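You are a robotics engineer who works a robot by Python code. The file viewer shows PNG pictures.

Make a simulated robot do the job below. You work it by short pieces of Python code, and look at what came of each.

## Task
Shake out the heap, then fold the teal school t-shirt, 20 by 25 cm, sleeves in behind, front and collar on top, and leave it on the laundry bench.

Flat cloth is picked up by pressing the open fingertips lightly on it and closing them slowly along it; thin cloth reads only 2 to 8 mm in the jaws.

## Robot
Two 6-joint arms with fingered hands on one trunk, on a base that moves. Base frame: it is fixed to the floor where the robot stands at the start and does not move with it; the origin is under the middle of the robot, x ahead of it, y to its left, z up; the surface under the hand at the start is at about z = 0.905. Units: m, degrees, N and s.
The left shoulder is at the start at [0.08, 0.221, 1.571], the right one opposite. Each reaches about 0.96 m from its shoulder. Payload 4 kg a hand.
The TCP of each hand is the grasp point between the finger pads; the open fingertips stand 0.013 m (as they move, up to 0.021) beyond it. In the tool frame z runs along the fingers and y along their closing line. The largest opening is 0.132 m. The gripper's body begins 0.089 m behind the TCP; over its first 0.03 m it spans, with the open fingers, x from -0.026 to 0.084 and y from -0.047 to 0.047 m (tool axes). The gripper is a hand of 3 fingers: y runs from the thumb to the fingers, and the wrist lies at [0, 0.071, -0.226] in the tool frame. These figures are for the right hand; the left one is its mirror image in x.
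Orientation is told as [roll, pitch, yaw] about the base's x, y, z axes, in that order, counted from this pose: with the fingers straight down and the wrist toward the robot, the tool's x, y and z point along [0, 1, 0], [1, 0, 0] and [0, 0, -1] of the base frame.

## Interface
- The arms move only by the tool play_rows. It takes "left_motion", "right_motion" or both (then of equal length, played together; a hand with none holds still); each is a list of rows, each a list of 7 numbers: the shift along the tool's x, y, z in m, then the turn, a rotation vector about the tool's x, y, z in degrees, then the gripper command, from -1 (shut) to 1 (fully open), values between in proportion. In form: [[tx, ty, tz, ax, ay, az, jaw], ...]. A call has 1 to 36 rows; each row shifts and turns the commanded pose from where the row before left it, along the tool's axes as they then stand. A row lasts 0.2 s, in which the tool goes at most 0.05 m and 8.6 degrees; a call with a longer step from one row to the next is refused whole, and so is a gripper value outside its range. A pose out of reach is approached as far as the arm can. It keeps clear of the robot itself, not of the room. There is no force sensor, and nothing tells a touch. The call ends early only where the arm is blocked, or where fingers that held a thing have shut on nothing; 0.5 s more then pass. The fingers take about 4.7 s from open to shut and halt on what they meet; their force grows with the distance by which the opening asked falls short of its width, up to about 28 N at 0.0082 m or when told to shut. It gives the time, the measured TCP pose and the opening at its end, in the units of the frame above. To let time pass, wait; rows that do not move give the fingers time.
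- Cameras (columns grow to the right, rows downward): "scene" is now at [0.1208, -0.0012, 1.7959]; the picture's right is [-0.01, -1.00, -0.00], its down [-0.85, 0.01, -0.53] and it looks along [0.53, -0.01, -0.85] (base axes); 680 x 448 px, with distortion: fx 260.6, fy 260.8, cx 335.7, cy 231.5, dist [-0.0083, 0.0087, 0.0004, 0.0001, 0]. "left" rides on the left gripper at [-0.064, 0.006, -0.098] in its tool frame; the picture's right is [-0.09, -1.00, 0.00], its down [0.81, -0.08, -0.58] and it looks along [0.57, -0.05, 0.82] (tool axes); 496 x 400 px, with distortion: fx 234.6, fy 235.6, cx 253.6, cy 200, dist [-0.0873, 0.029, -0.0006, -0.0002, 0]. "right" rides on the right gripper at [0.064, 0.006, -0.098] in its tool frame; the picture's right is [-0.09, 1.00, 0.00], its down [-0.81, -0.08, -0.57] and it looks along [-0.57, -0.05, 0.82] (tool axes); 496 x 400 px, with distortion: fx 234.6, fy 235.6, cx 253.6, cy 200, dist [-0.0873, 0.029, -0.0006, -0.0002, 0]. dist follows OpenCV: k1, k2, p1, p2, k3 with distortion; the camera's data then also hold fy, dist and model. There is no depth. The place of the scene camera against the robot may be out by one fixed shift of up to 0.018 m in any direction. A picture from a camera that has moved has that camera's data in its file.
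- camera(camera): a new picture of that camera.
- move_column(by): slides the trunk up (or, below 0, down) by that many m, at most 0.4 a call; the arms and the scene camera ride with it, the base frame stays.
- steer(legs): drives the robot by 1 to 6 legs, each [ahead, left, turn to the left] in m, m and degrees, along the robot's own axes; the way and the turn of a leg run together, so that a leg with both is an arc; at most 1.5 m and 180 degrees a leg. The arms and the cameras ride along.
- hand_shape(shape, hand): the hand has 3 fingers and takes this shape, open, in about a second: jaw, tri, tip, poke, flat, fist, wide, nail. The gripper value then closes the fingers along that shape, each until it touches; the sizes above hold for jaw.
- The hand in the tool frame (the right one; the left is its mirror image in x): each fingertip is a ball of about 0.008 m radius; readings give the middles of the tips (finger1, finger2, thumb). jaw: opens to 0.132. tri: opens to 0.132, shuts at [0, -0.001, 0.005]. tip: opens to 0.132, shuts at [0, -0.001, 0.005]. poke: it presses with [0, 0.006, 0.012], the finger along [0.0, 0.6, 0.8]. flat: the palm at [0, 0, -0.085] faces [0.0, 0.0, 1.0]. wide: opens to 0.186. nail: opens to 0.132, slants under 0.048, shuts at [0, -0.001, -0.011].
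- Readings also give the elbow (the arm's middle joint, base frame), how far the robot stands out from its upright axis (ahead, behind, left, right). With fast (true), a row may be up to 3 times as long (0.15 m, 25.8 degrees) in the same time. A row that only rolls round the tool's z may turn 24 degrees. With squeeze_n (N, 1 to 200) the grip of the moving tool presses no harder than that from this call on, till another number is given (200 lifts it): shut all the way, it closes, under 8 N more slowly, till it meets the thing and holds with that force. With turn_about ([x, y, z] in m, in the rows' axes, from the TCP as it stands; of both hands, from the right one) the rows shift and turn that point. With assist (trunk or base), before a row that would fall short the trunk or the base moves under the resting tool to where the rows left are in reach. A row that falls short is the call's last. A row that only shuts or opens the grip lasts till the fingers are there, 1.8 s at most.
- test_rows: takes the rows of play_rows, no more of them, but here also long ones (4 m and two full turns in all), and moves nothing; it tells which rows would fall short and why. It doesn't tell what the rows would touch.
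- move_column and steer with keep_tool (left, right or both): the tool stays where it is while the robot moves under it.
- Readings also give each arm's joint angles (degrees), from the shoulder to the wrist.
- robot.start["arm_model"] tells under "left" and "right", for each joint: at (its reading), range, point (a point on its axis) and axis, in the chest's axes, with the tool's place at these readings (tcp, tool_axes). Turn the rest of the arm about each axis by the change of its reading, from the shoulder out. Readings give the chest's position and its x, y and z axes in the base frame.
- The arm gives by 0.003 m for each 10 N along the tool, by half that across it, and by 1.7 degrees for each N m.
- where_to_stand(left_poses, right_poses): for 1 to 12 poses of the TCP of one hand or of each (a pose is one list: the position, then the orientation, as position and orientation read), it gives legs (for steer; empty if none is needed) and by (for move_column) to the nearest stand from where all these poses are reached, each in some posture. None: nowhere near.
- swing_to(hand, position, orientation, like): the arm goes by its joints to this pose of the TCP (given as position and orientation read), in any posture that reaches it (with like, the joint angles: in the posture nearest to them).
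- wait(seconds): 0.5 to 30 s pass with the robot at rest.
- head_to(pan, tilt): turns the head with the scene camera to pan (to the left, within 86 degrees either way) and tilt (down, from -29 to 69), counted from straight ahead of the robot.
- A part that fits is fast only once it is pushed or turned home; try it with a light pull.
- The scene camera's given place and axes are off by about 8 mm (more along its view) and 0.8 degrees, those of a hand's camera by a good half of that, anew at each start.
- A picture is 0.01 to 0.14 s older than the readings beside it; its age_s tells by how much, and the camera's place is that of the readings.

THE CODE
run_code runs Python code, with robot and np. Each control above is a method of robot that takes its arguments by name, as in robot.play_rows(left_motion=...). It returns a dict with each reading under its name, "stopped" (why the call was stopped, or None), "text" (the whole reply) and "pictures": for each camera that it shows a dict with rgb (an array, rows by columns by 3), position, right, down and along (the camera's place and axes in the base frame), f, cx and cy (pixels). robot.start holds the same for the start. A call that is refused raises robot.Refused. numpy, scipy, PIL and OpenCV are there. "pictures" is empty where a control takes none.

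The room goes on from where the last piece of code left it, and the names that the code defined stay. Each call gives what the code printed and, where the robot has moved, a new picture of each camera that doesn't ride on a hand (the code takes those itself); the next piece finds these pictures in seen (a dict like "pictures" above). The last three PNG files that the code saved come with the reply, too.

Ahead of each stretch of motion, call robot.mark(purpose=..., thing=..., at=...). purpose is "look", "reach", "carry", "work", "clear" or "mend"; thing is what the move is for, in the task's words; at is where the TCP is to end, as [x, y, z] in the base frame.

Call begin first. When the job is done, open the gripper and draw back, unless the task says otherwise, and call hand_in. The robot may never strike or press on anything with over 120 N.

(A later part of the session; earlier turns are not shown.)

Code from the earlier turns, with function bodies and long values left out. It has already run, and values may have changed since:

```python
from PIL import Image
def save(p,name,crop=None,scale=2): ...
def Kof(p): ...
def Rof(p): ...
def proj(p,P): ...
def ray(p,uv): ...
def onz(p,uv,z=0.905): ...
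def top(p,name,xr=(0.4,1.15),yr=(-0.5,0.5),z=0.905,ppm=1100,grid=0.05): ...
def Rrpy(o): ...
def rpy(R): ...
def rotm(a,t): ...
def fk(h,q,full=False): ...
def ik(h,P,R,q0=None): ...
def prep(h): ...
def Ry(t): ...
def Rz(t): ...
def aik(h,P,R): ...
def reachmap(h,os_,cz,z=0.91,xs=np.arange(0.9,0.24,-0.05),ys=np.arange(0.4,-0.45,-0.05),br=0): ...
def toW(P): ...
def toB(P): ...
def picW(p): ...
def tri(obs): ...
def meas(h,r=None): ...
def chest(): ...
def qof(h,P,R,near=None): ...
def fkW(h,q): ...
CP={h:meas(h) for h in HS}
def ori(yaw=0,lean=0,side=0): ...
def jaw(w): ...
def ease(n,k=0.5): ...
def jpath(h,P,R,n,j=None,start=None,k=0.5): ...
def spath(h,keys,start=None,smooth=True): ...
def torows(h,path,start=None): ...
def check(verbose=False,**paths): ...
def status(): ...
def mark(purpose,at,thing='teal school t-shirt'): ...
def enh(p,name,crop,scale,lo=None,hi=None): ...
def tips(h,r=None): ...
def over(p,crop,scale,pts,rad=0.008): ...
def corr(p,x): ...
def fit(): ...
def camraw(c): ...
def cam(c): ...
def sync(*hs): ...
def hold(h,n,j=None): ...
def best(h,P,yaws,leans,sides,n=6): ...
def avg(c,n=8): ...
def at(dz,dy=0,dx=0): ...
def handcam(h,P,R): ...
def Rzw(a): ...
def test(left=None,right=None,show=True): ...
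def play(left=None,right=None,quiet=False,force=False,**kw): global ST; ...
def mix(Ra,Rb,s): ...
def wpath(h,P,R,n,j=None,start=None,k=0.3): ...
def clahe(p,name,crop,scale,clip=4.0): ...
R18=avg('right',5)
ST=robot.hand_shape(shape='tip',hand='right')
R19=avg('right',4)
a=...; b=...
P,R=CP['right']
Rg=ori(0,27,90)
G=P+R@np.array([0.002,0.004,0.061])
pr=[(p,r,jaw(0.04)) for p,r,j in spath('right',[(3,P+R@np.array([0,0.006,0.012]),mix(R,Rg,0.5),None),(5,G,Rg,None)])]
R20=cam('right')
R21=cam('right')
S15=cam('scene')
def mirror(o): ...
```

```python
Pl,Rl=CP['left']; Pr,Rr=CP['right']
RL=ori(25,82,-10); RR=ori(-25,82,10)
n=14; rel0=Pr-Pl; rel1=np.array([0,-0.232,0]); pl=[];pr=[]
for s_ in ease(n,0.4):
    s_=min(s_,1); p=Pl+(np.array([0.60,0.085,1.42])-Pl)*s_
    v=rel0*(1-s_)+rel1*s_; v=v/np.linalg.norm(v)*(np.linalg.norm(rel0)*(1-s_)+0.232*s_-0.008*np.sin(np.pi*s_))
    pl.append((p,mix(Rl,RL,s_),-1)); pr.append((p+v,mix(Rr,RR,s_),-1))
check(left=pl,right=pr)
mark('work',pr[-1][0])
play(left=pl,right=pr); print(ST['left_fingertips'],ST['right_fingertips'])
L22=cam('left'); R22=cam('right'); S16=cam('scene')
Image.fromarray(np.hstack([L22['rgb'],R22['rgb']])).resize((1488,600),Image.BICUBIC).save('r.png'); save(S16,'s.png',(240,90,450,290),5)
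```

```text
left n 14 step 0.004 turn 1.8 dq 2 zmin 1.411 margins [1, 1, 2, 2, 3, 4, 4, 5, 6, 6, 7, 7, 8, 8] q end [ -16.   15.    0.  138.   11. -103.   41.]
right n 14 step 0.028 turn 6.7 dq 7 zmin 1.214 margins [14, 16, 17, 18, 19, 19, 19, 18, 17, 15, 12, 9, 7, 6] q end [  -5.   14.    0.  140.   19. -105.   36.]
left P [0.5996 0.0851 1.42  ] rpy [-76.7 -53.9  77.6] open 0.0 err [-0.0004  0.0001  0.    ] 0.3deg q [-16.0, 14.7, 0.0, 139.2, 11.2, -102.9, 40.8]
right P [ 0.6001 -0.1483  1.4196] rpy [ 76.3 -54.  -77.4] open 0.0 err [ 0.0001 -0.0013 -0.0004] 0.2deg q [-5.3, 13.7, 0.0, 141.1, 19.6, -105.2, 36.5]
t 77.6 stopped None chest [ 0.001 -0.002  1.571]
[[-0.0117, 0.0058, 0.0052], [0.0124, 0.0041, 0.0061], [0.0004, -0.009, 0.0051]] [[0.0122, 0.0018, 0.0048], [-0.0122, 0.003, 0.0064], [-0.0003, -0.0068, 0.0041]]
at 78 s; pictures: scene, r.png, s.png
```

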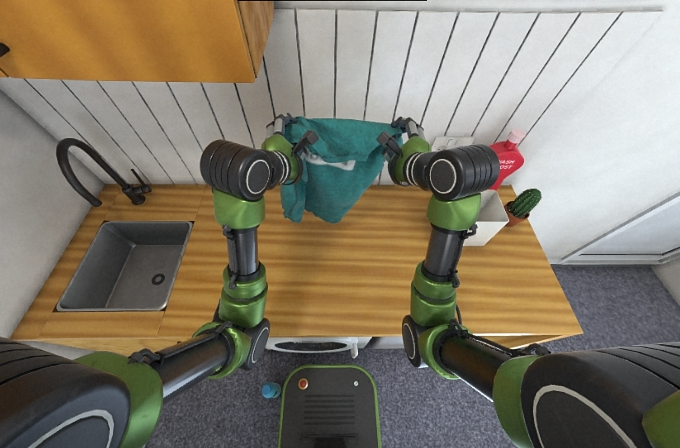

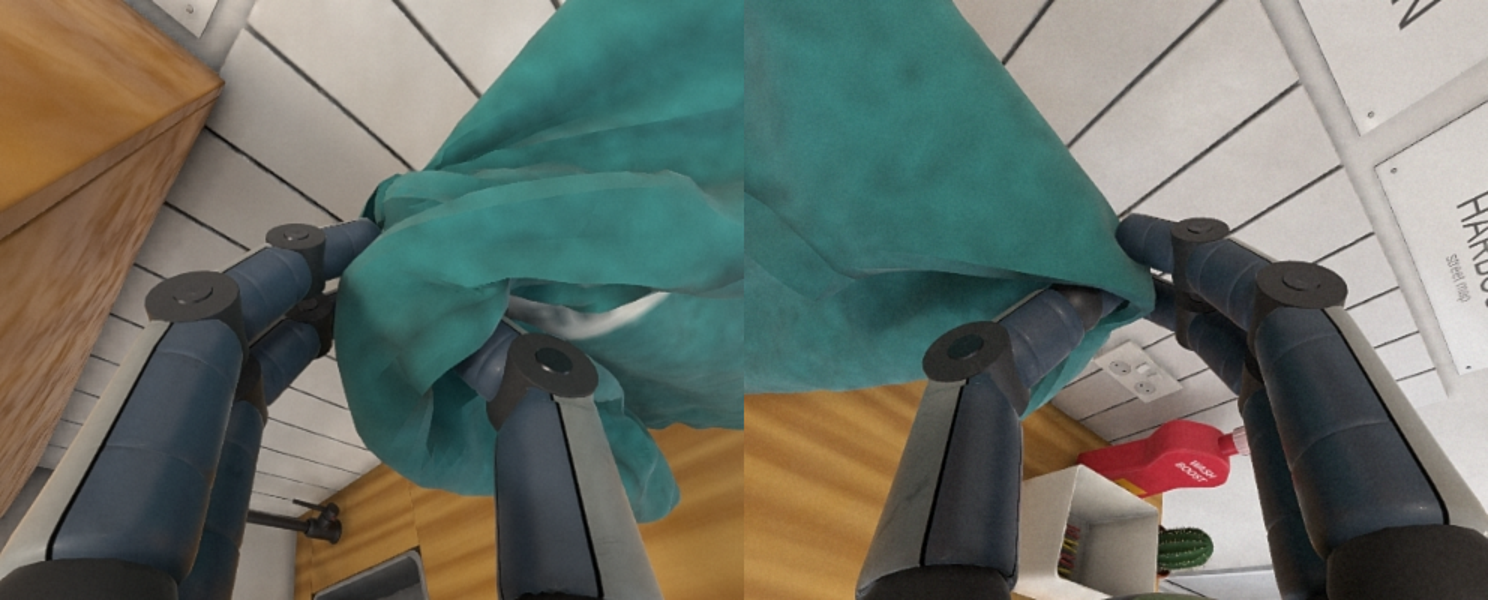

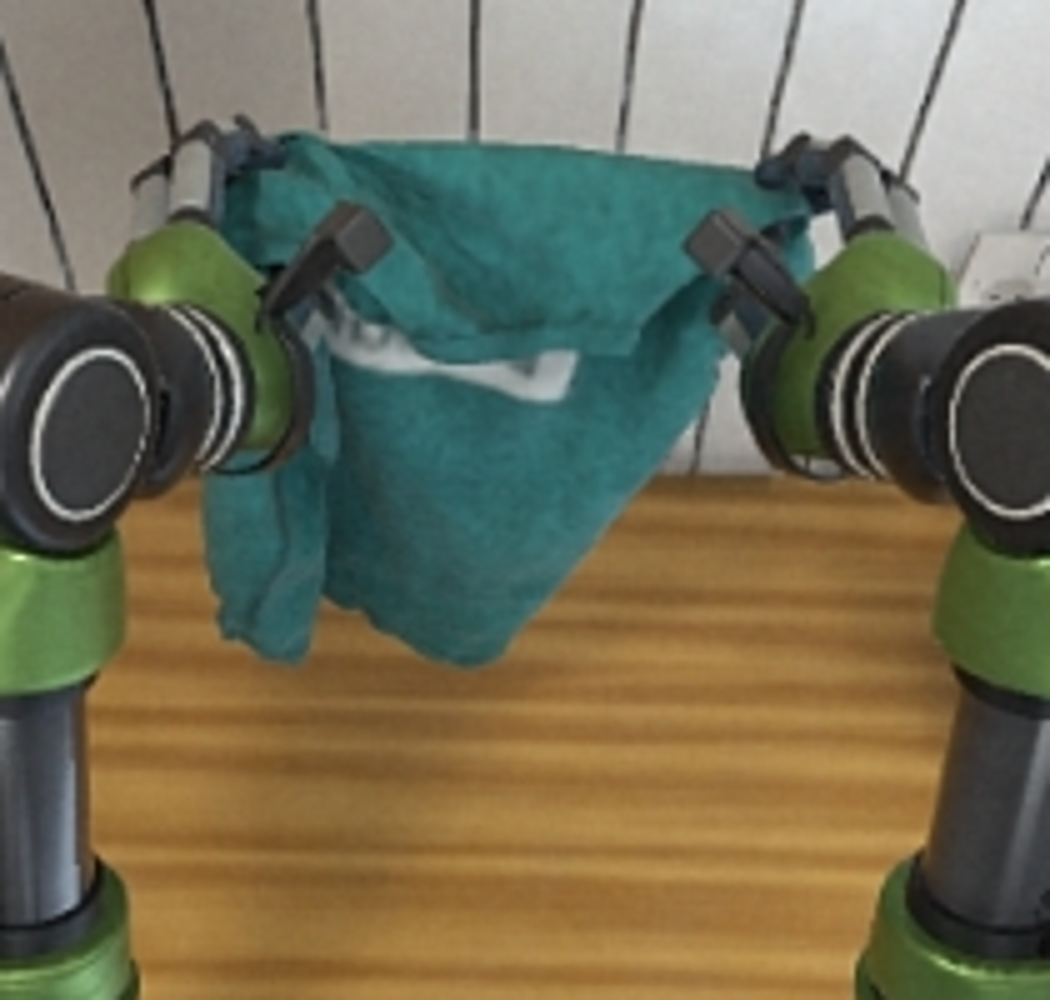

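```python
sync()
Pl,Rl=CP['left']; Pr,Rr=CP['right']
RL=ori(0,35,-90); RR=ori(-30,78,15)
n=13; rel0=Pl-Pr; rel1=np.array([0.025,0.095,-0.195]); pl=[];pr=[]
for s_ in ease(n,0.4):
    s_=min(s_,1); p=Pr+(np.array([0.58,-0.10,1.42])-Pr)*s_
    v=rel0*(1-s_)+rel1*s_; v=v/np.linalg.norm(v)*(np.linalg.norm(rel0)*(1-s_)+0.218*s_-0.006*np.sin(np.pi*s_))
    pr.append((p,mix(Rr,RR,s_),-1)); pl.append((p+v,mix(Rl,RL,s_),-1))
check(left=pl,right=pr)
mark('mend',pl[-1][0])
play(left=pl,right=pr); print(ST['left_fingertips'],ST['right_fingertips'])
L23=cam('left'); R23=cam('right'); S17=cam('scene')
Image.fromarray(np.hstack([L23['rgb'],R23['rgb']])).resize((1488,600),Image.BICUBIC).save('r.png'); save(S17,'s.png',(240,90,450,290),5)
```

```text
left n 13 step 0.023 turn 6.7 dq 8 zmin 1.225 margins [9, 10, 12, 14, 18, 23, 24, 25, 24, 23, 22, 21, 19] q end [  0.  12.   0.  87.  91. -95.   8.]
right n 13 step 0.005 turn 1.0 dq 1 zmin 1.420 margins [6, 6, 6, 6, 6, 6, 5, 5, 5, 5, 5, 5, 5] q end [ -12.   14.    0.  142.   22. -105.   49.]
left P [ 0.6055 -0.0049  1.2256] rpy [-90.    0.   35.2] open 0.0 err [0.0005 0.0003 0.0003] 0.2deg q [0.1, 11.0, 0.0, 88.1, 90.8, -94.9, 9.0]
right P [ 0.58   -0.099   1.4199] rpy [ 74.  -43.6 -75.7] open 0.0 err [ 0.      0.001  -0.0001] 0.1deg q [-12.1, 13.7, 0.0, 142.8, 21.0, -104.9, 49.7]
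t 80.9 stopped None chest [ 0.002 -0.002  1.571]
[[-0.0125, 0.005, 0.0045], [0.0121, 0.0034, 0.0047], [-0.0004, -0.0085, 0.0043]] [[0.0122, 0.0018, 0.0048], [-0.0122, 0.003, 0.0064], [-0.0003, -0.0068, 0.0041]]
at 81 s; pictures: scene, r.png, s.png
```

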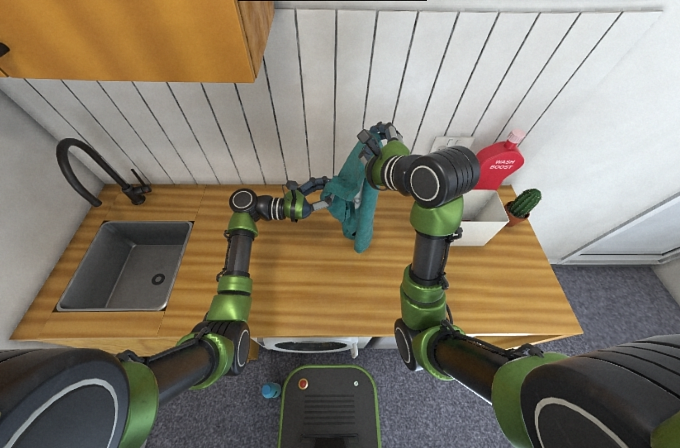

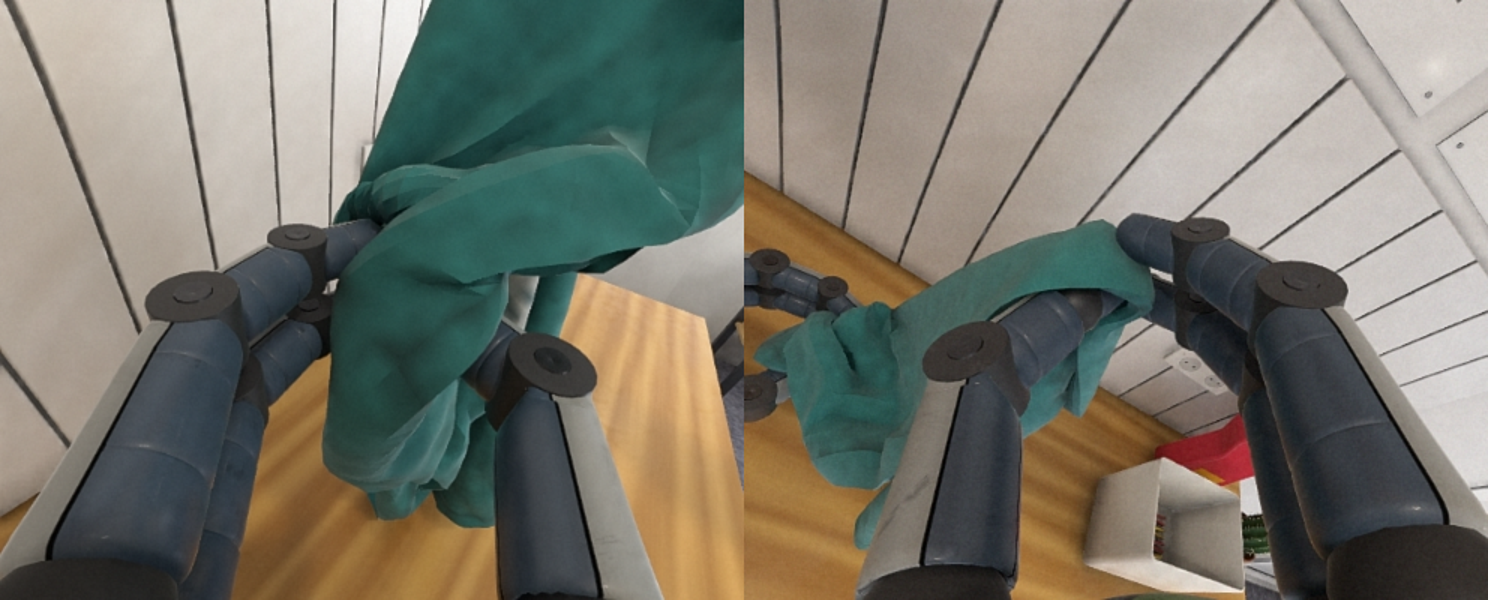

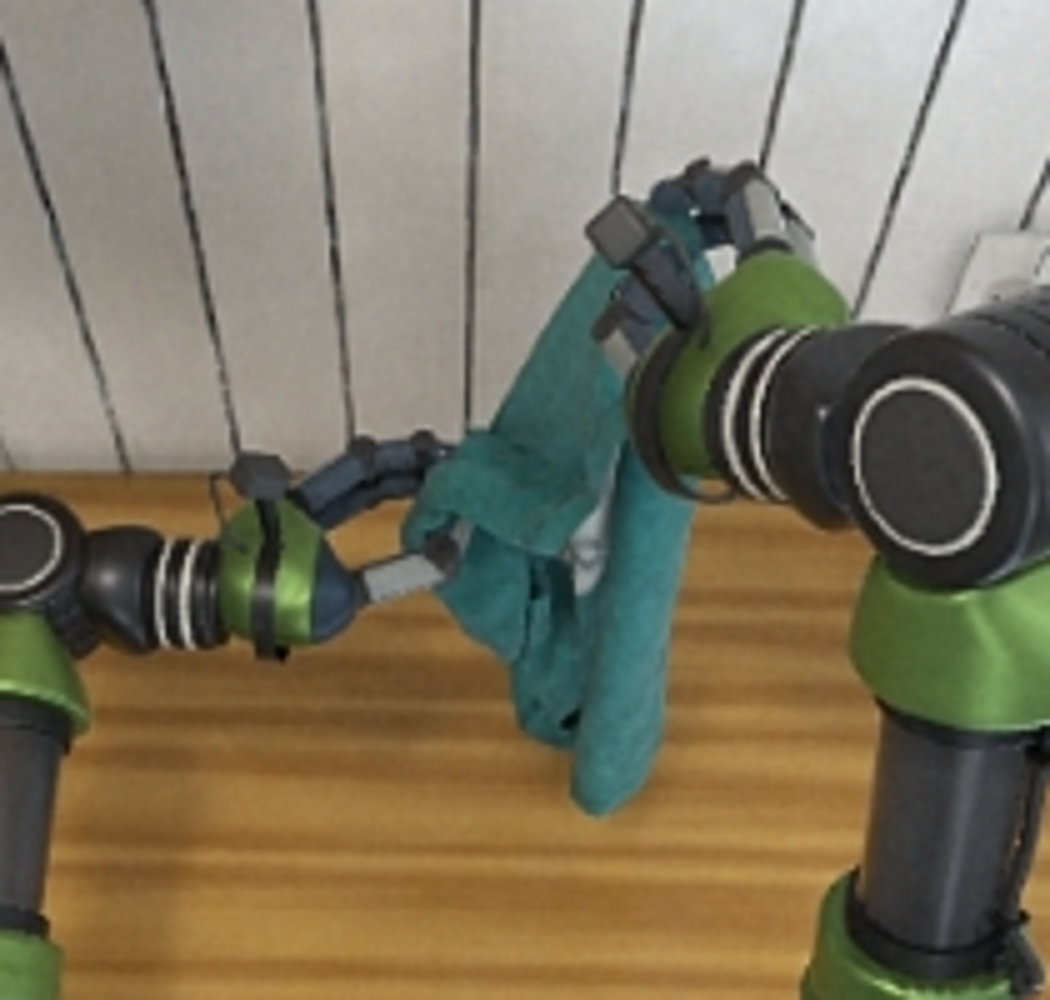

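```python
Pl,Rl=CP['left']; Rg=ori(0,38,-90); G=np.array([0.555,0.045,1.19])
pl=[(Pl,Rl,jaw(0.05))]+spath('left',[(3,Pl-0.045*Rl[:,2]+[0,0,-0.012],None,jaw(0.07)),(4,G,Rg,None)],start=(Pl,Rl,jaw(0.07)))
check(left=pl)
mark('mend',G)
play(left=pl); print(ST['right_fingertips'])
ST=robot.wait(seconds=1)
L24=cam('left'); R24=cam('right'); S18=cam('scene')
save(L24,'l.png',scale=2.4); save(R24,'r.png'); save(S18,'s.png',(240,90,450,290),5)
```

```text
left n 8 step 0.018 turn 0.8 dq 2 zmin 1.190 margins [19, 17, 16, 14, 14, 15, 15, 16] q end [  7.   3.   0.  92.  91. -99.   5.]
left P [0.5551 0.0451 1.1901] rpy [-90.   0.  38.] open 0.0694 err [0.0001 0.0001 0.0001] 0.0deg q [6.8, 1.9, 0.0, 93.3, 90.8, -98.8, 5.2]
right P [ 0.58   -0.0987  1.42  ] rpy [ 74.  -43.6 -75.8] open 0.0 err [-0.      0.0013  0.    ] 0.2deg q [-12.1, 13.7, 0.0, 142.7, 21.0, -104.8, 49.7]
t 83.7 stopped None chest [ 0.001 -0.002  1.571]
[[0.0122, 0.0018, 0.0048], [-0.0122, 0.003, 0.0064], [-0.0003, -0.0068, 0.0041]]
at 85 s; pictures: scene, l.png, r.png, s.png
```

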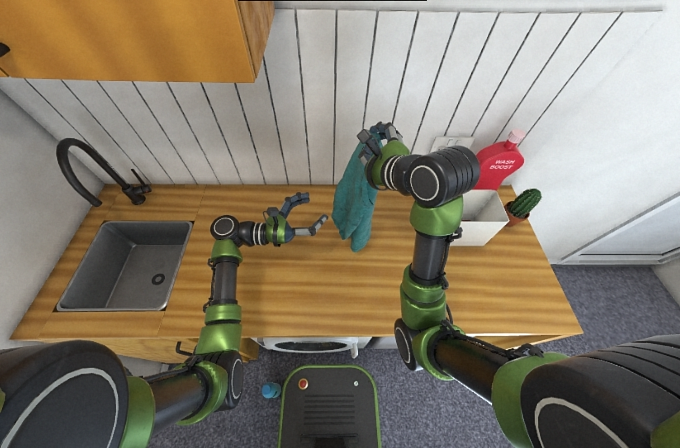

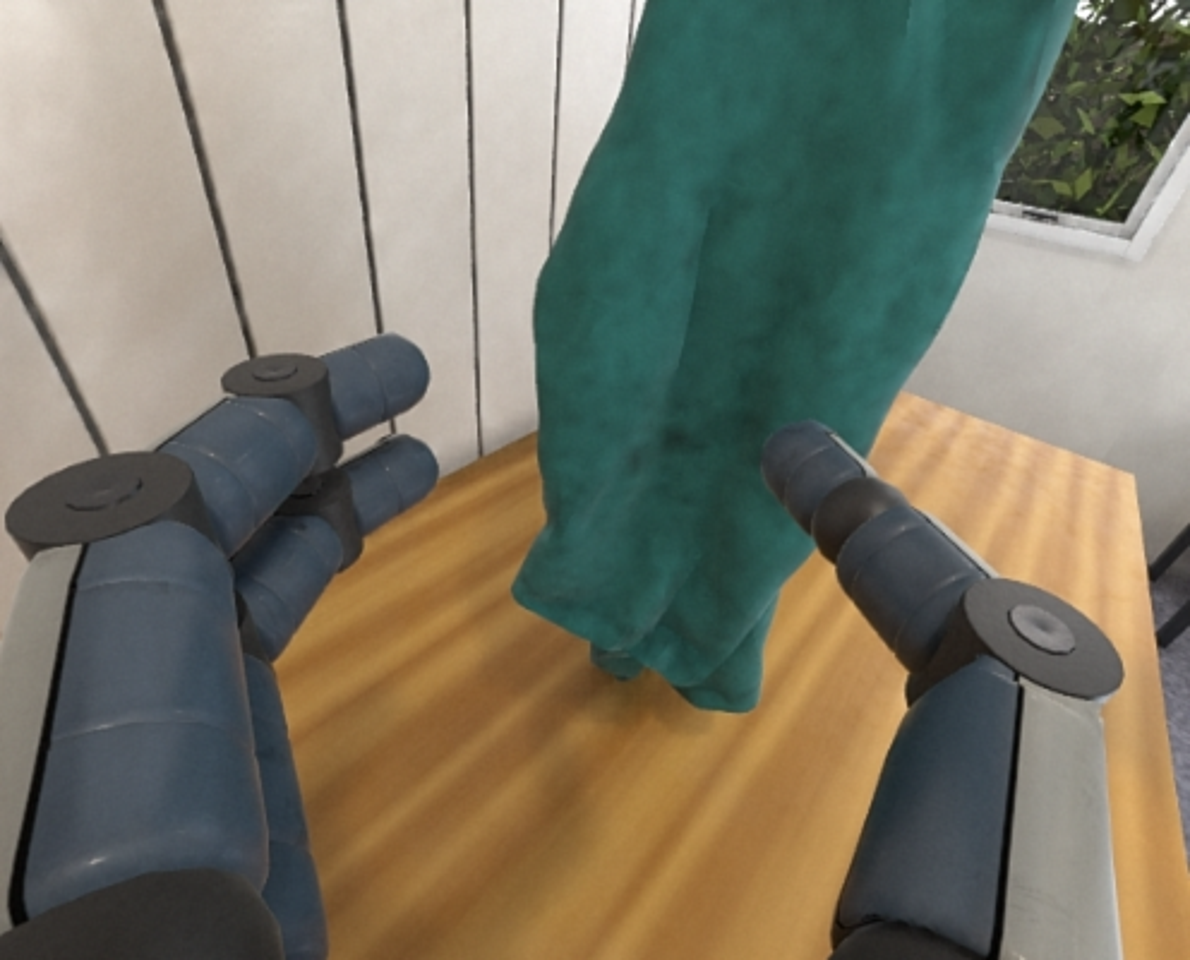

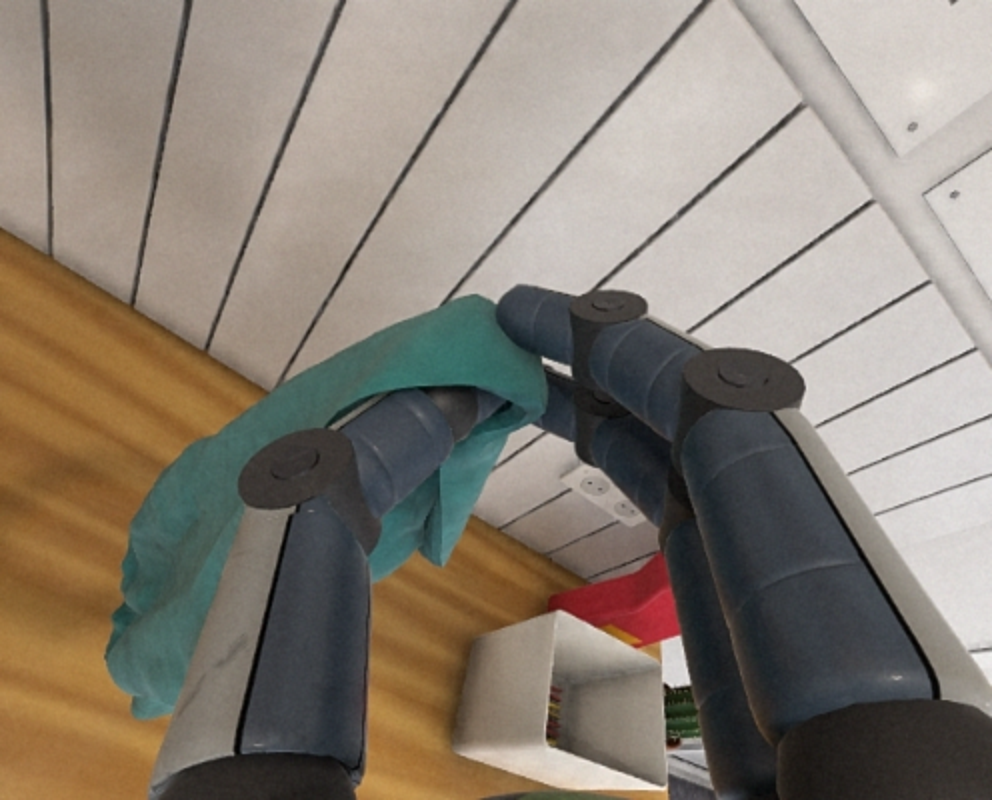

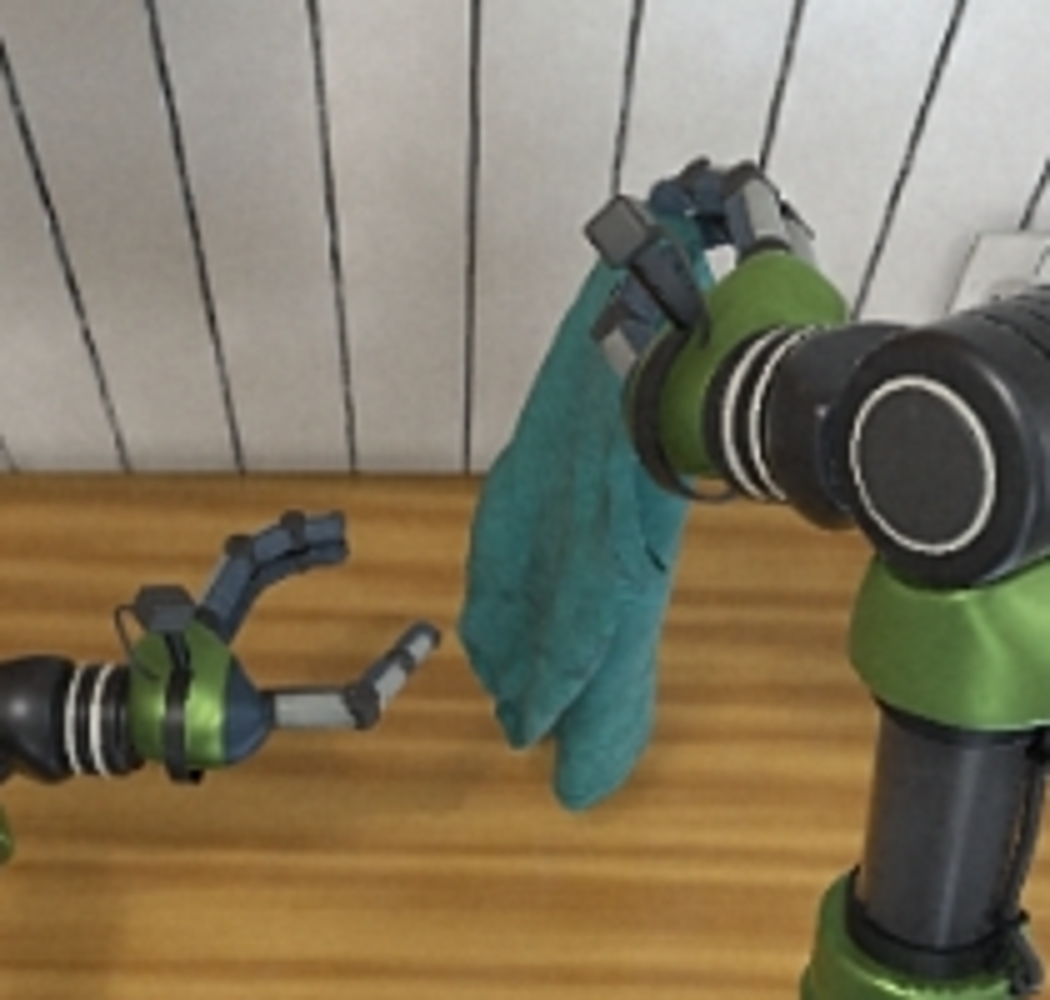

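```python
L24=avg('left',6); S18=avg('scene',6)
a=enh(L24,None,(200,0,460,310),2.8); b=clahe(L24,None,(200,0,460,310),2.8)
Image.fromarray(np.hstack([a,np.dstack([b]*3)])).save('l.png')
a=enh(S18,None,(322,135,385,258),8); b=clahe(S18,None,(322,135,385,258),8)
Image.fromarray(np.hstack([a,np.dstack([b]*3)])).save('s.png')
for uv in [(372,203),(366,208),(361,219),(354,228),(344,239),(332,217)]:
    d=ray(S18,[uv])[0]; xs=np.array([0.50,0.52,0.54,0.56,0.58,0.6]); X=S18['position']+d*((xs-S18['position'][0])/d[0])[:,None]
    print(uv,[(np.round(a,3).tolist(),np.round(b).tolist()) for a,b in zip(X,proj(L24,X))])
```

```text
(372, 203) [([0.5, -0.103, 1.288], [487.0, -3.0]), ([0.52, -0.108, 1.262], [426.0, 46.0]), ([0.54, -0.114, 1.236], [386.0, 79.0]), ([0.56, -0.119, 1.21], [355.0, 103.0]), ([0.58, -0.124, 1.184], [330.0, 123.0]), ([0.6, -0.129, 1.159], [310.0, 140.0])]
(366, 208) [([0.5, -0.091, 1.268], [464.0, 37.0]), ([0.52, -0.096, 1.241], [411.0, 78.0]), ([0.54, -0.1, 1.214], [372.0, 108.0]), ([0.56, -0.105, 1.187], [343.0, 130.0]), ([0.58, -0.109, 1.16], [319.0, 148.0]), ([0.6, -0.114, 1.133], [300.0, 163.0])]
(361, 219) [([0.5, -0.084, 1.219], [425.0, 117.0]), ([0.52, -0.088, 1.19], [382.0, 145.0]), ([0.54, -0.092, 1.16], [350.0, 167.0]), ([0.56, -0.096, 1.131], [324.0, 183.0]), ([0.58, -0.1, 1.101], [303.0, 197.0]), ([0.6, -0.104, 1.072], [286.0, 208.0])]
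(354, 228) [([0.5, -0.069, 1.174], [395.0, 178.0]), ([0.52, -0.072, 1.143], [357.0, 199.0]), ([0.54, -0.075, 1.111], [328.0, 215.0]), ([0.56, -0.079, 1.079], [305.0, 228.0]), ([0.58, -0.082, 1.047], [287.0, 238.0]), ([0.6, -0.085, 1.016], [272.0, 246.0])]
(344, 239) [([0.5, -0.044, 1.113], [357.0, 251.0]), ([0.52, -0.046, 1.078], [325.0, 264.0]), ([0.54, -0.048, 1.043], [301.0, 274.0]), ([0.56, -0.05, 1.008], [281.0, 282.0]), ([0.58, -0.052, 0.973], [265.0, 288.0]), ([0.6, -0.054, 0.938], [252.0, 293.0])]
(332, 217) [([0.5, -0.007, 1.227], [419.0, 124.0]), ([0.52, -0.007, 1.198], [357.0, 165.0]), ([0.54, -0.008, 1.169], [313.0, 193.0]), ([0.56, -0.008, 1.14], [281.0, 213.0]), ([0.58, -0.008, 1.111], [257.0, 229.0]), ([0.6, -0.008, 1.082], [238.0, 241.0])]
at 87 s; pictures: l.png, s.png
```

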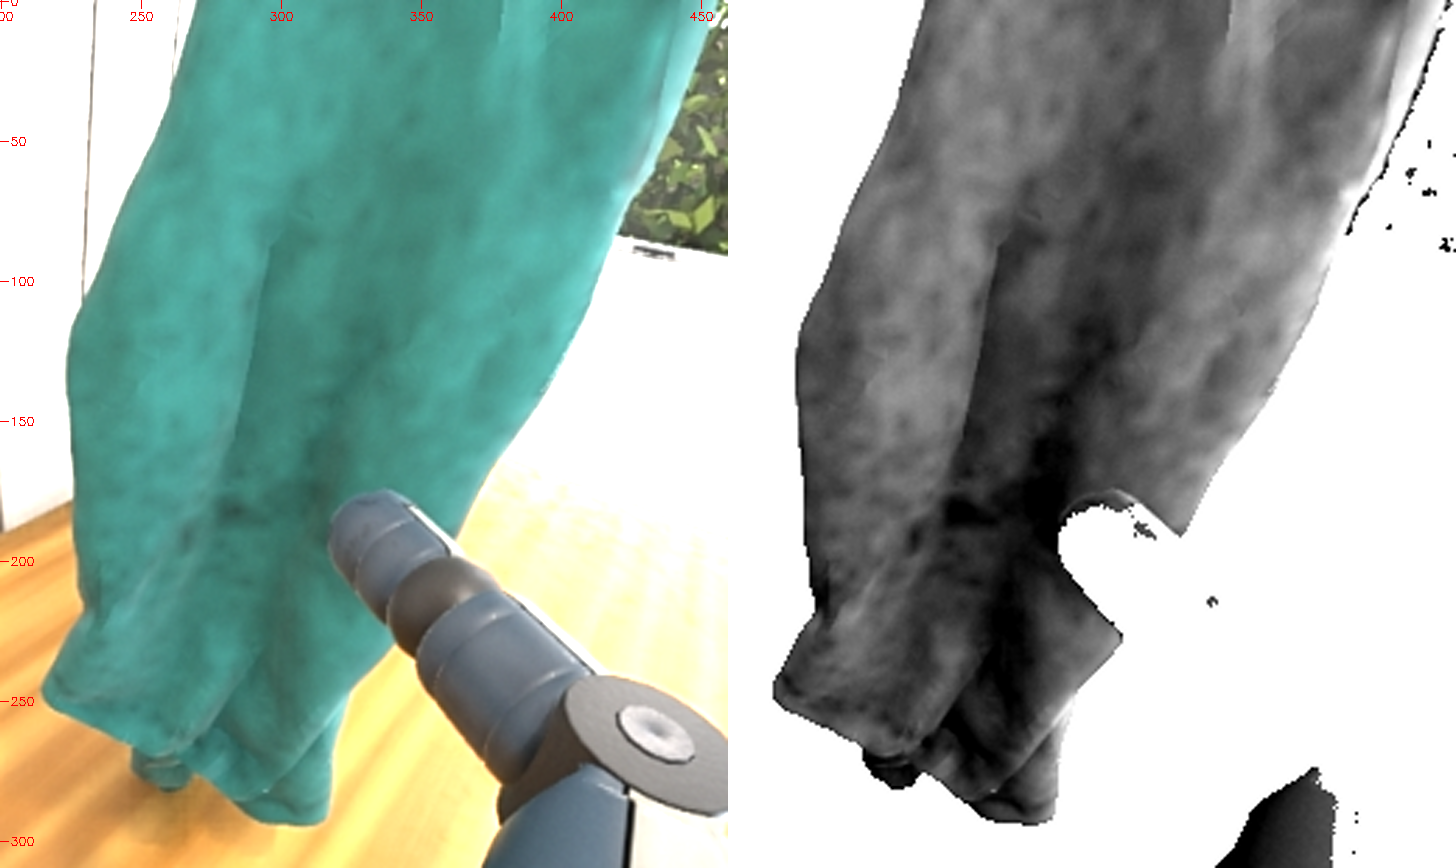

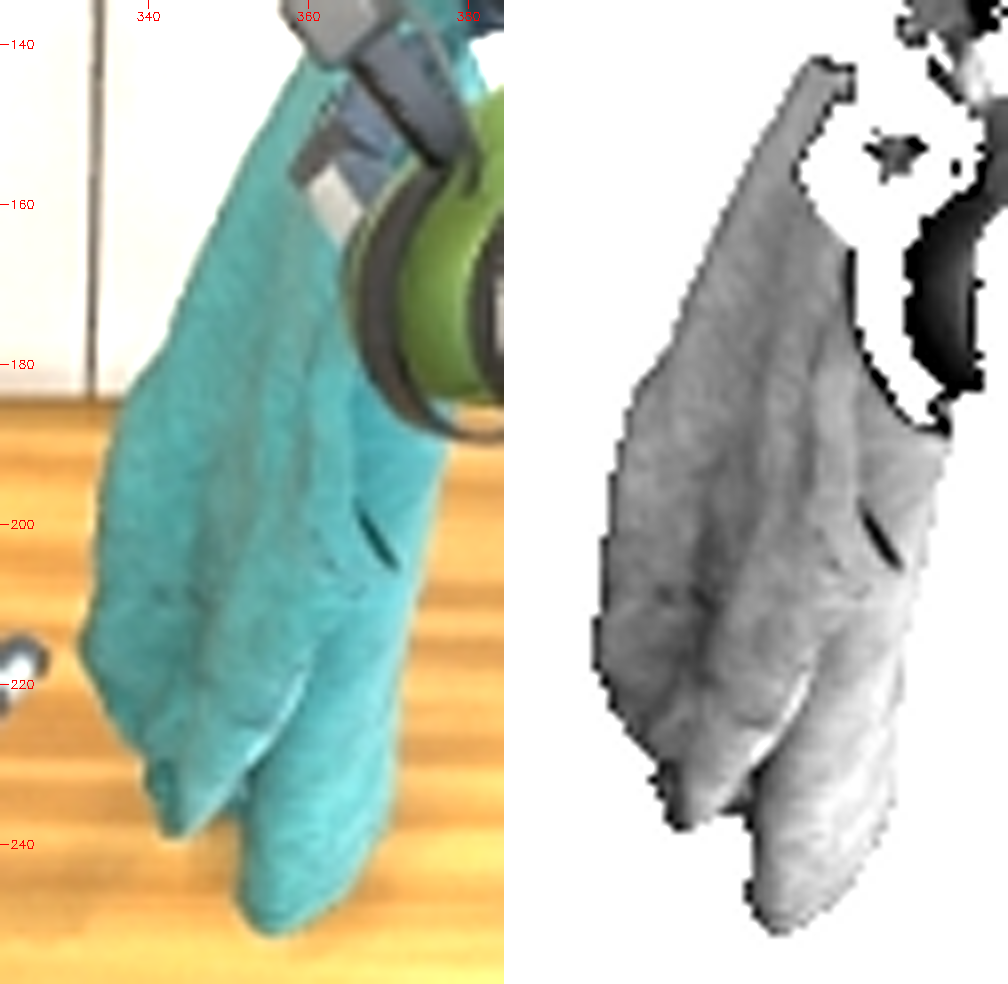

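```python
sync('left'); Pl,Rl=CP['left']
Rg=ori(90,85); G=np.array([0.47,-0.068,1.172])
pl=spath('left',[(5,[0.495,0.03,1.18],mix(Rl,Rg,0.42),jaw(0.055)),(6,G,Rg,None)])
check(True,left=pl); test(left=pl)
```

```text
[0.54  0.045 1.188] [-90.   0.  42.] [  6.  -2.   0.  98.  90. -94.   6.] 21
[0.526 0.042 1.186] [-89.   0.  47.] [  5.  -7.   0. 102.  89. -88.   6.] 26
[0.513 0.039 1.184] [-89.   0.  51.] [  3. -11.   0. 106.  89. -82.   6.] 32
[0.503 0.035 1.182] [-88.   1.  56.] [  0. -15.   0. 110.  88. -75.   6.] 37
[0.495 0.03  1.18 ] [-88.   1.  60.] [ -3. -19.   0. 112.  87. -67.   6.] 34
[0.489 0.023 1.178] [-87.   1.  65.] [ -9. -21.   0. 114.  86. -57.   7.] 32
[0.483 0.011 1.177] [-87.   1.  70.] [-16. -23.   0. 116.  85. -44.   8.] 31
[ 0.478 -0.005  1.176] [-86.   0.  75.] [-26. -24.   0. 116.  81. -30.  11.] 30
[ 0.474 -0.024  1.174] [-86.   0.  80.] [-35. -23.   0. 116.  70. -16.  23.] 31
[ 0.471 -0.045  1.173] [-85.   0.  85.] [-44. -20.   0. 114.   9.  -7.  84.] 32
[ 0.47  -0.068  1.172] [-85.  -0.  90.] [-52. -16.   0. 111. -54. -14. 147.] 25
left n 11 step 0.023 turn 5.0 dq 63 zmin 1.172 margins [21, 26, 32, 37, 34, 32, 31, 30, 31, 32, 25] q end [-52. -16.   0. 111. -54. -14. 147.]
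left hand would fall short: row 10, 11 (row 10: the arm can't take that pose from this posture; short by 0.007 m and 2.0 degrees; another posture of the arm reaches the last pose; with assist the robot looks for a place from which the rows are in reach)
left fingertips at the last pose, as now bent (base frame): [[0.715, -0.137, 1.183], [0.713, -0.137, 1.159], [0.694, -0.221, 1.172]]
at 87 s; pictures: scene
```

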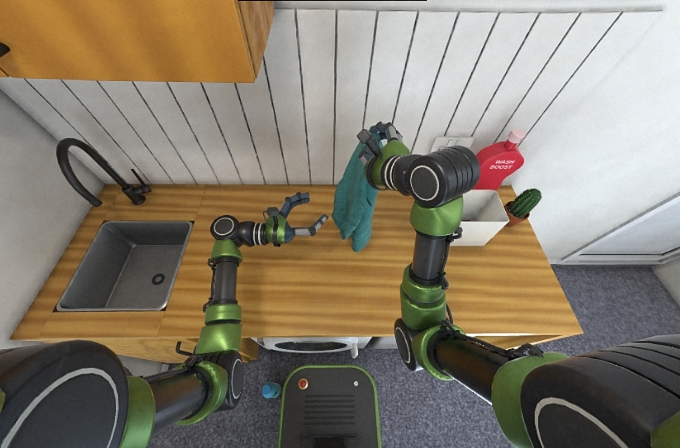

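```python
Rg=ori(90,66); G=np.array([0.475,-0.066,1.188])
pl=spath('left',[(5,[0.50,0.03,1.188],mix(Rl,Rg,0.42),jaw(0.055)),(7,G,Rg,None)])
check(left=pl)
mark('mend',G)
play(left=pl)
L25=avg('left',4); S19=avg('scene',3)
save(L25,'l.png',scale=2.4); save(S19,'s.png',(270,130,420,290),6)
```

```text
left n 12 step 0.019 turn 4.8 dq 20 zmin 1.188 margins [20, 26, 32, 33, 29, 26, 24, 22, 21, 21, 22, 24] q end [-48. -13.   0. 123.  -8. -38. 114.]
left P [ 0.4741 -0.0666  1.1878] rpy [-66.3   0.1  89.9] open 0.0557 err [-0.0009 -0.0006 -0.0002] 0.3deg q [-48.8, -13.3, 0.0, 123.3, -9.5, -38.3, 115.1]
right P [ 0.5796 -0.099   1.4201] rpy [ 74.1 -43.6 -75.8] open 0.0 err [-0.0004  0.001   0.0001] 0.2deg q [-12.0, 13.8, 0.0, 142.7, 21.0, -104.8, 49.7]
t 90.2 stopped None chest [ 0.    -0.002  1.571]
at 90 s; pictures: scene, l.png, s.png
```

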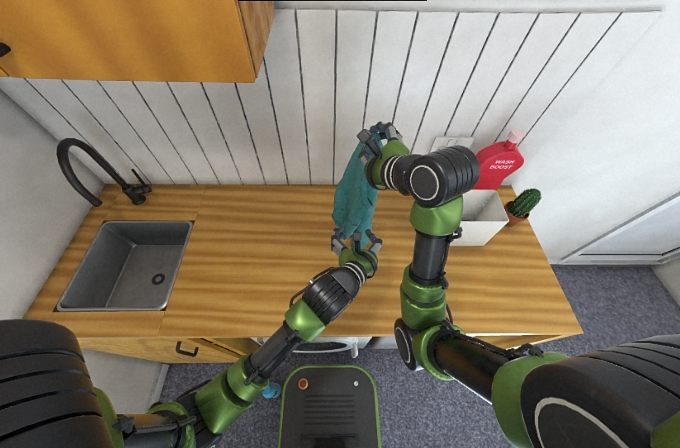

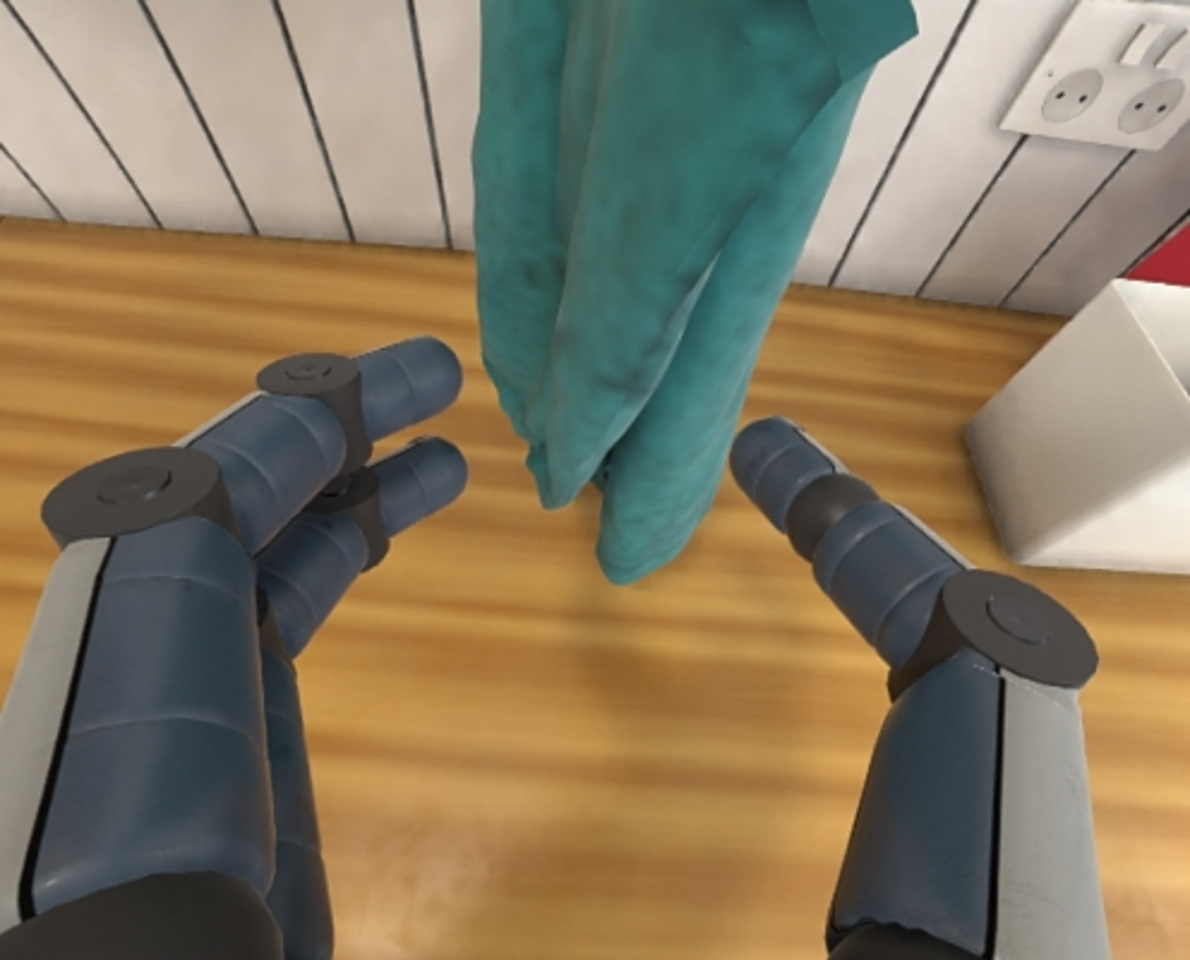

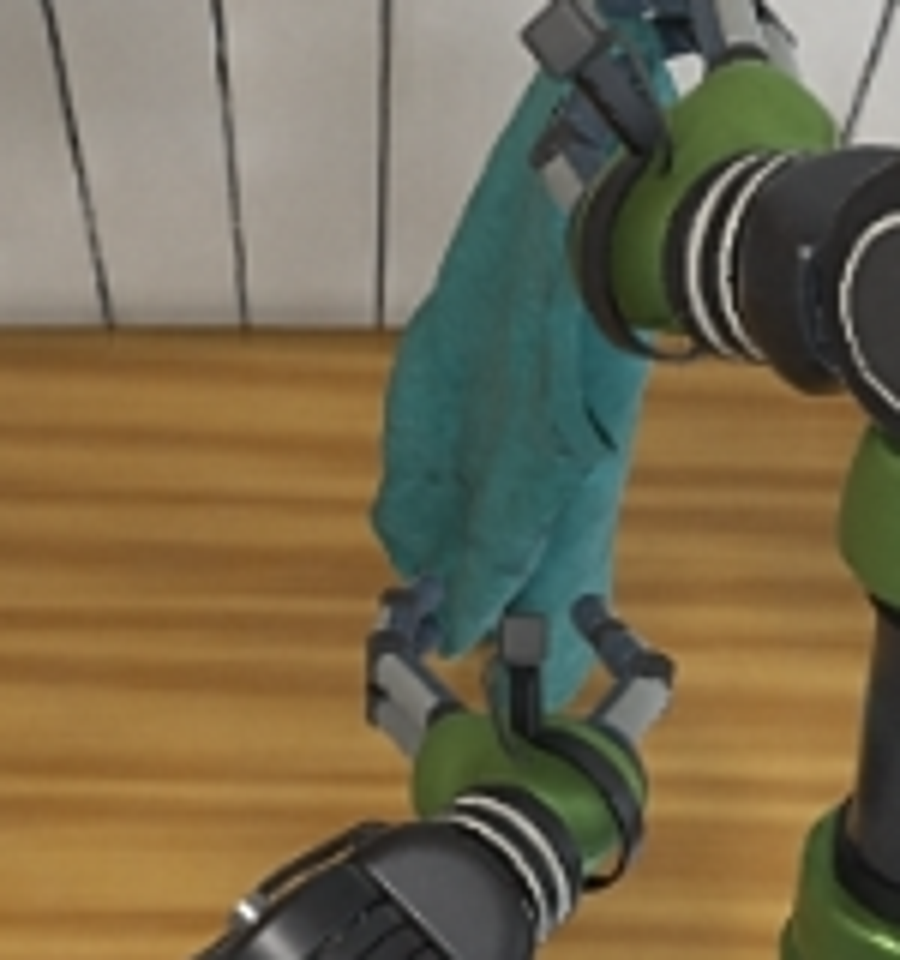

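```python
a=enh(L25,None,(190,0,390,250),3.6); b=clahe(L25,None,(190,0,390,250),3.6)
Image.fromarray(np.hstack([a,np.dstack([b]*3)])).save('l.png')
def cmask(p):
    a=p['rgb'].astype(float); return (a[...,1]>a[...,0]*1.25)&(a[...,1]>a[...,2]*0.95)&(a[...,2]>a[...,0]*1.1)
P,R=meas('left'); m24=cmask(L24)
for uv in [(351,35),(325,70),(298,110),(283,145),(270,162),(262,160),(245,195),(231,211),(232,140),(260,243)]:
    d=ray(L25,[uv])[0]; ts=np.arange(0.08,0.45,0.002); X=L25['position']+d*ts[:,None]; u=np.round(proj(L24,X)).astype(int)
    ok=(u[:,0]>=0)&(u[:,0]<496)&(u[:,1]>=0)&(u[:,1]<400); ins=np.zeros(len(u),bool); ins[ok]=m24[u[ok,1],u[ok,0]]
    i=np.argmax(ins); print(uv,np.round(X[i],3),'L24',u[i],'scene',np.round(proj(S18,X[i])[0],1),'tool',np.round(R.T@(X[i]-P),3))
print(tri([(L25,(382,14)),(S18,(371.5,205.5))]),tri([(L25,(262,160)),(S18,(355,224))]),tri([(L25,(260,243)),(S18,(355,251.5))]),tri([(L25,(231,211)),(S18,(343,239))]))
```

```text
(351, 35) [ 0.514 -0.102  1.243] L24 [422  76] scene [368.5 209.3] tool [-0.067 -0.035  0.014]
(325, 70) [ 0.514 -0.096  1.228] L24 [412  98] scene [365.7 212.9] tool [-0.052 -0.029  0.02 ]
(298, 110) [ 0.513 -0.089  1.205] L24 [399 129] scene [362.2 217.8] tool [-0.032 -0.022  0.029]
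(283, 145) [ 0.518 -0.088  1.174] L24 [377 163] scene [360.3 222.7] tool [-0.005 -0.021  0.046]
(270, 162) [ 0.52  -0.082  1.154] L24 [365 184] scene [357.7 226. ] tool [ 0.012 -0.015  0.055]
(262, 160) [ 0.521 -0.076  1.155] L24 [363 186] scene [355.7 225.6] tool [ 0.012 -0.009  0.056]
(245, 195) [ 0.526 -0.067  1.098] L24 [334 235] scene [351.1 234.2] tool [ 0.061 -0.     0.083]
(231, 211) [ 0.527 -0.054  1.062] L24 [318 266] scene [346.3 239.6] tool [0.094 0.013 0.099]
(232, 140) [ 0.517 -0.055  1.175] L24 [369 175] scene [348.8 222.7] tool [-0.006  0.012  0.044]
(260, 243) [ 0.525 -0.095  0.979] L24 [316 288] scene [356.8 251.9] tool [ 0.17  -0.028  0.13 ]
(array([ 0.5196, -0.1105,  1.2505]), [0.002, 0.002]) (array([ 0.5439, -0.0781,  1.1275]), [0.0008, 0.0008]) (array([ 0.5188, -0.09  ,  0.995 ]), [0.003, 0.003]) (array([ 0.5793, -0.0494,  0.9688]), [0.0028, 0.0028])
at 90 s; pictures: l.png
```

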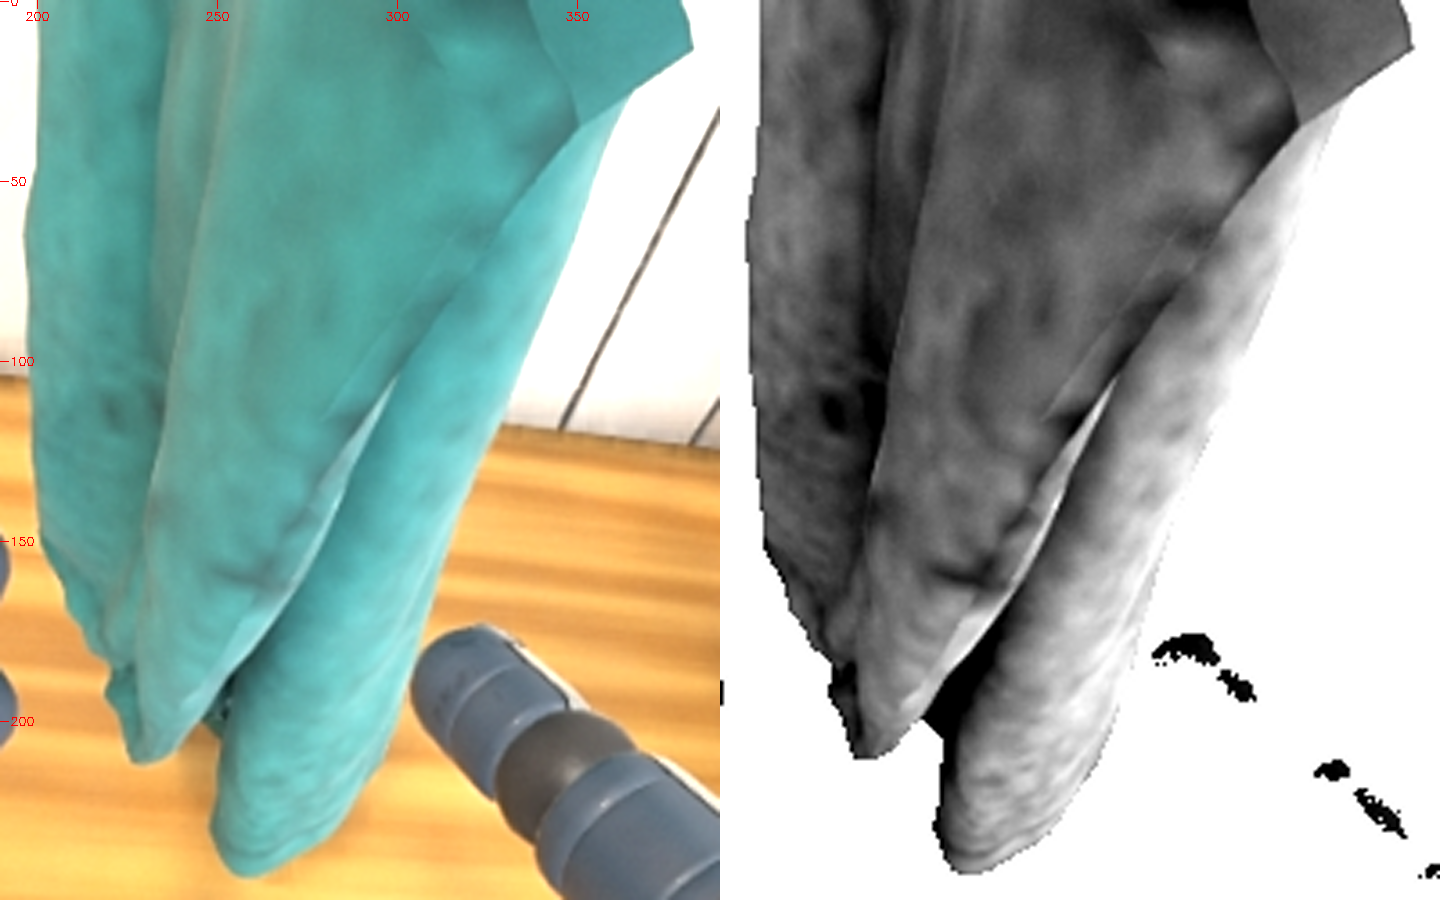

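```python
sync('left'); P,R=CP['left']; Rg=Rzw(5)@ori(90,66); G=np.array([0.521,-0.071,1.160])
pl=[(p,r,jaw(0.044)) for p,r,j in spath('left',[(5,G,Rg,None)])]
check(left=pl); mark('mend',G)
play(left=pl)
L26=avg('left',4); S20=cam('scene')
a=enh(L26,None,(150,20,390,290),3); b=clahe(L26,None,(150,20,390,290),3)
Image.fromarray(np.hstack([a,np.dstack([b]*3)])).save('l.png')
```

```text
left n 5 step 0.011 turn 1.0 dq 3 zmin 1.160 margins [26, 28, 30, 32, 34] q end [-45.  -7.   0. 112. -13. -35. 119.]
left P [ 0.5223 -0.0707  1.1607] rpy [-66.1   0.   95.2] open 0.0442 err [0.0013 0.0003 0.0007] 0.2deg q [-45.9, -7.0, 0.0, 113.1, -14.2, -35.1, 120.3]
right P [ 0.5799 -0.0992  1.42  ] rpy [ 74.1 -43.6 -75.8] open 0.0 err [-0.0001  0.0008  0.    ] 0.2deg q [-12.1, 13.8, 0.0, 142.7, 21.0, -104.8, 49.7]
t 92.0 stopped None chest [ 0.001 -0.002  1.571]
at 92 s; pictures: scene, l.png
```

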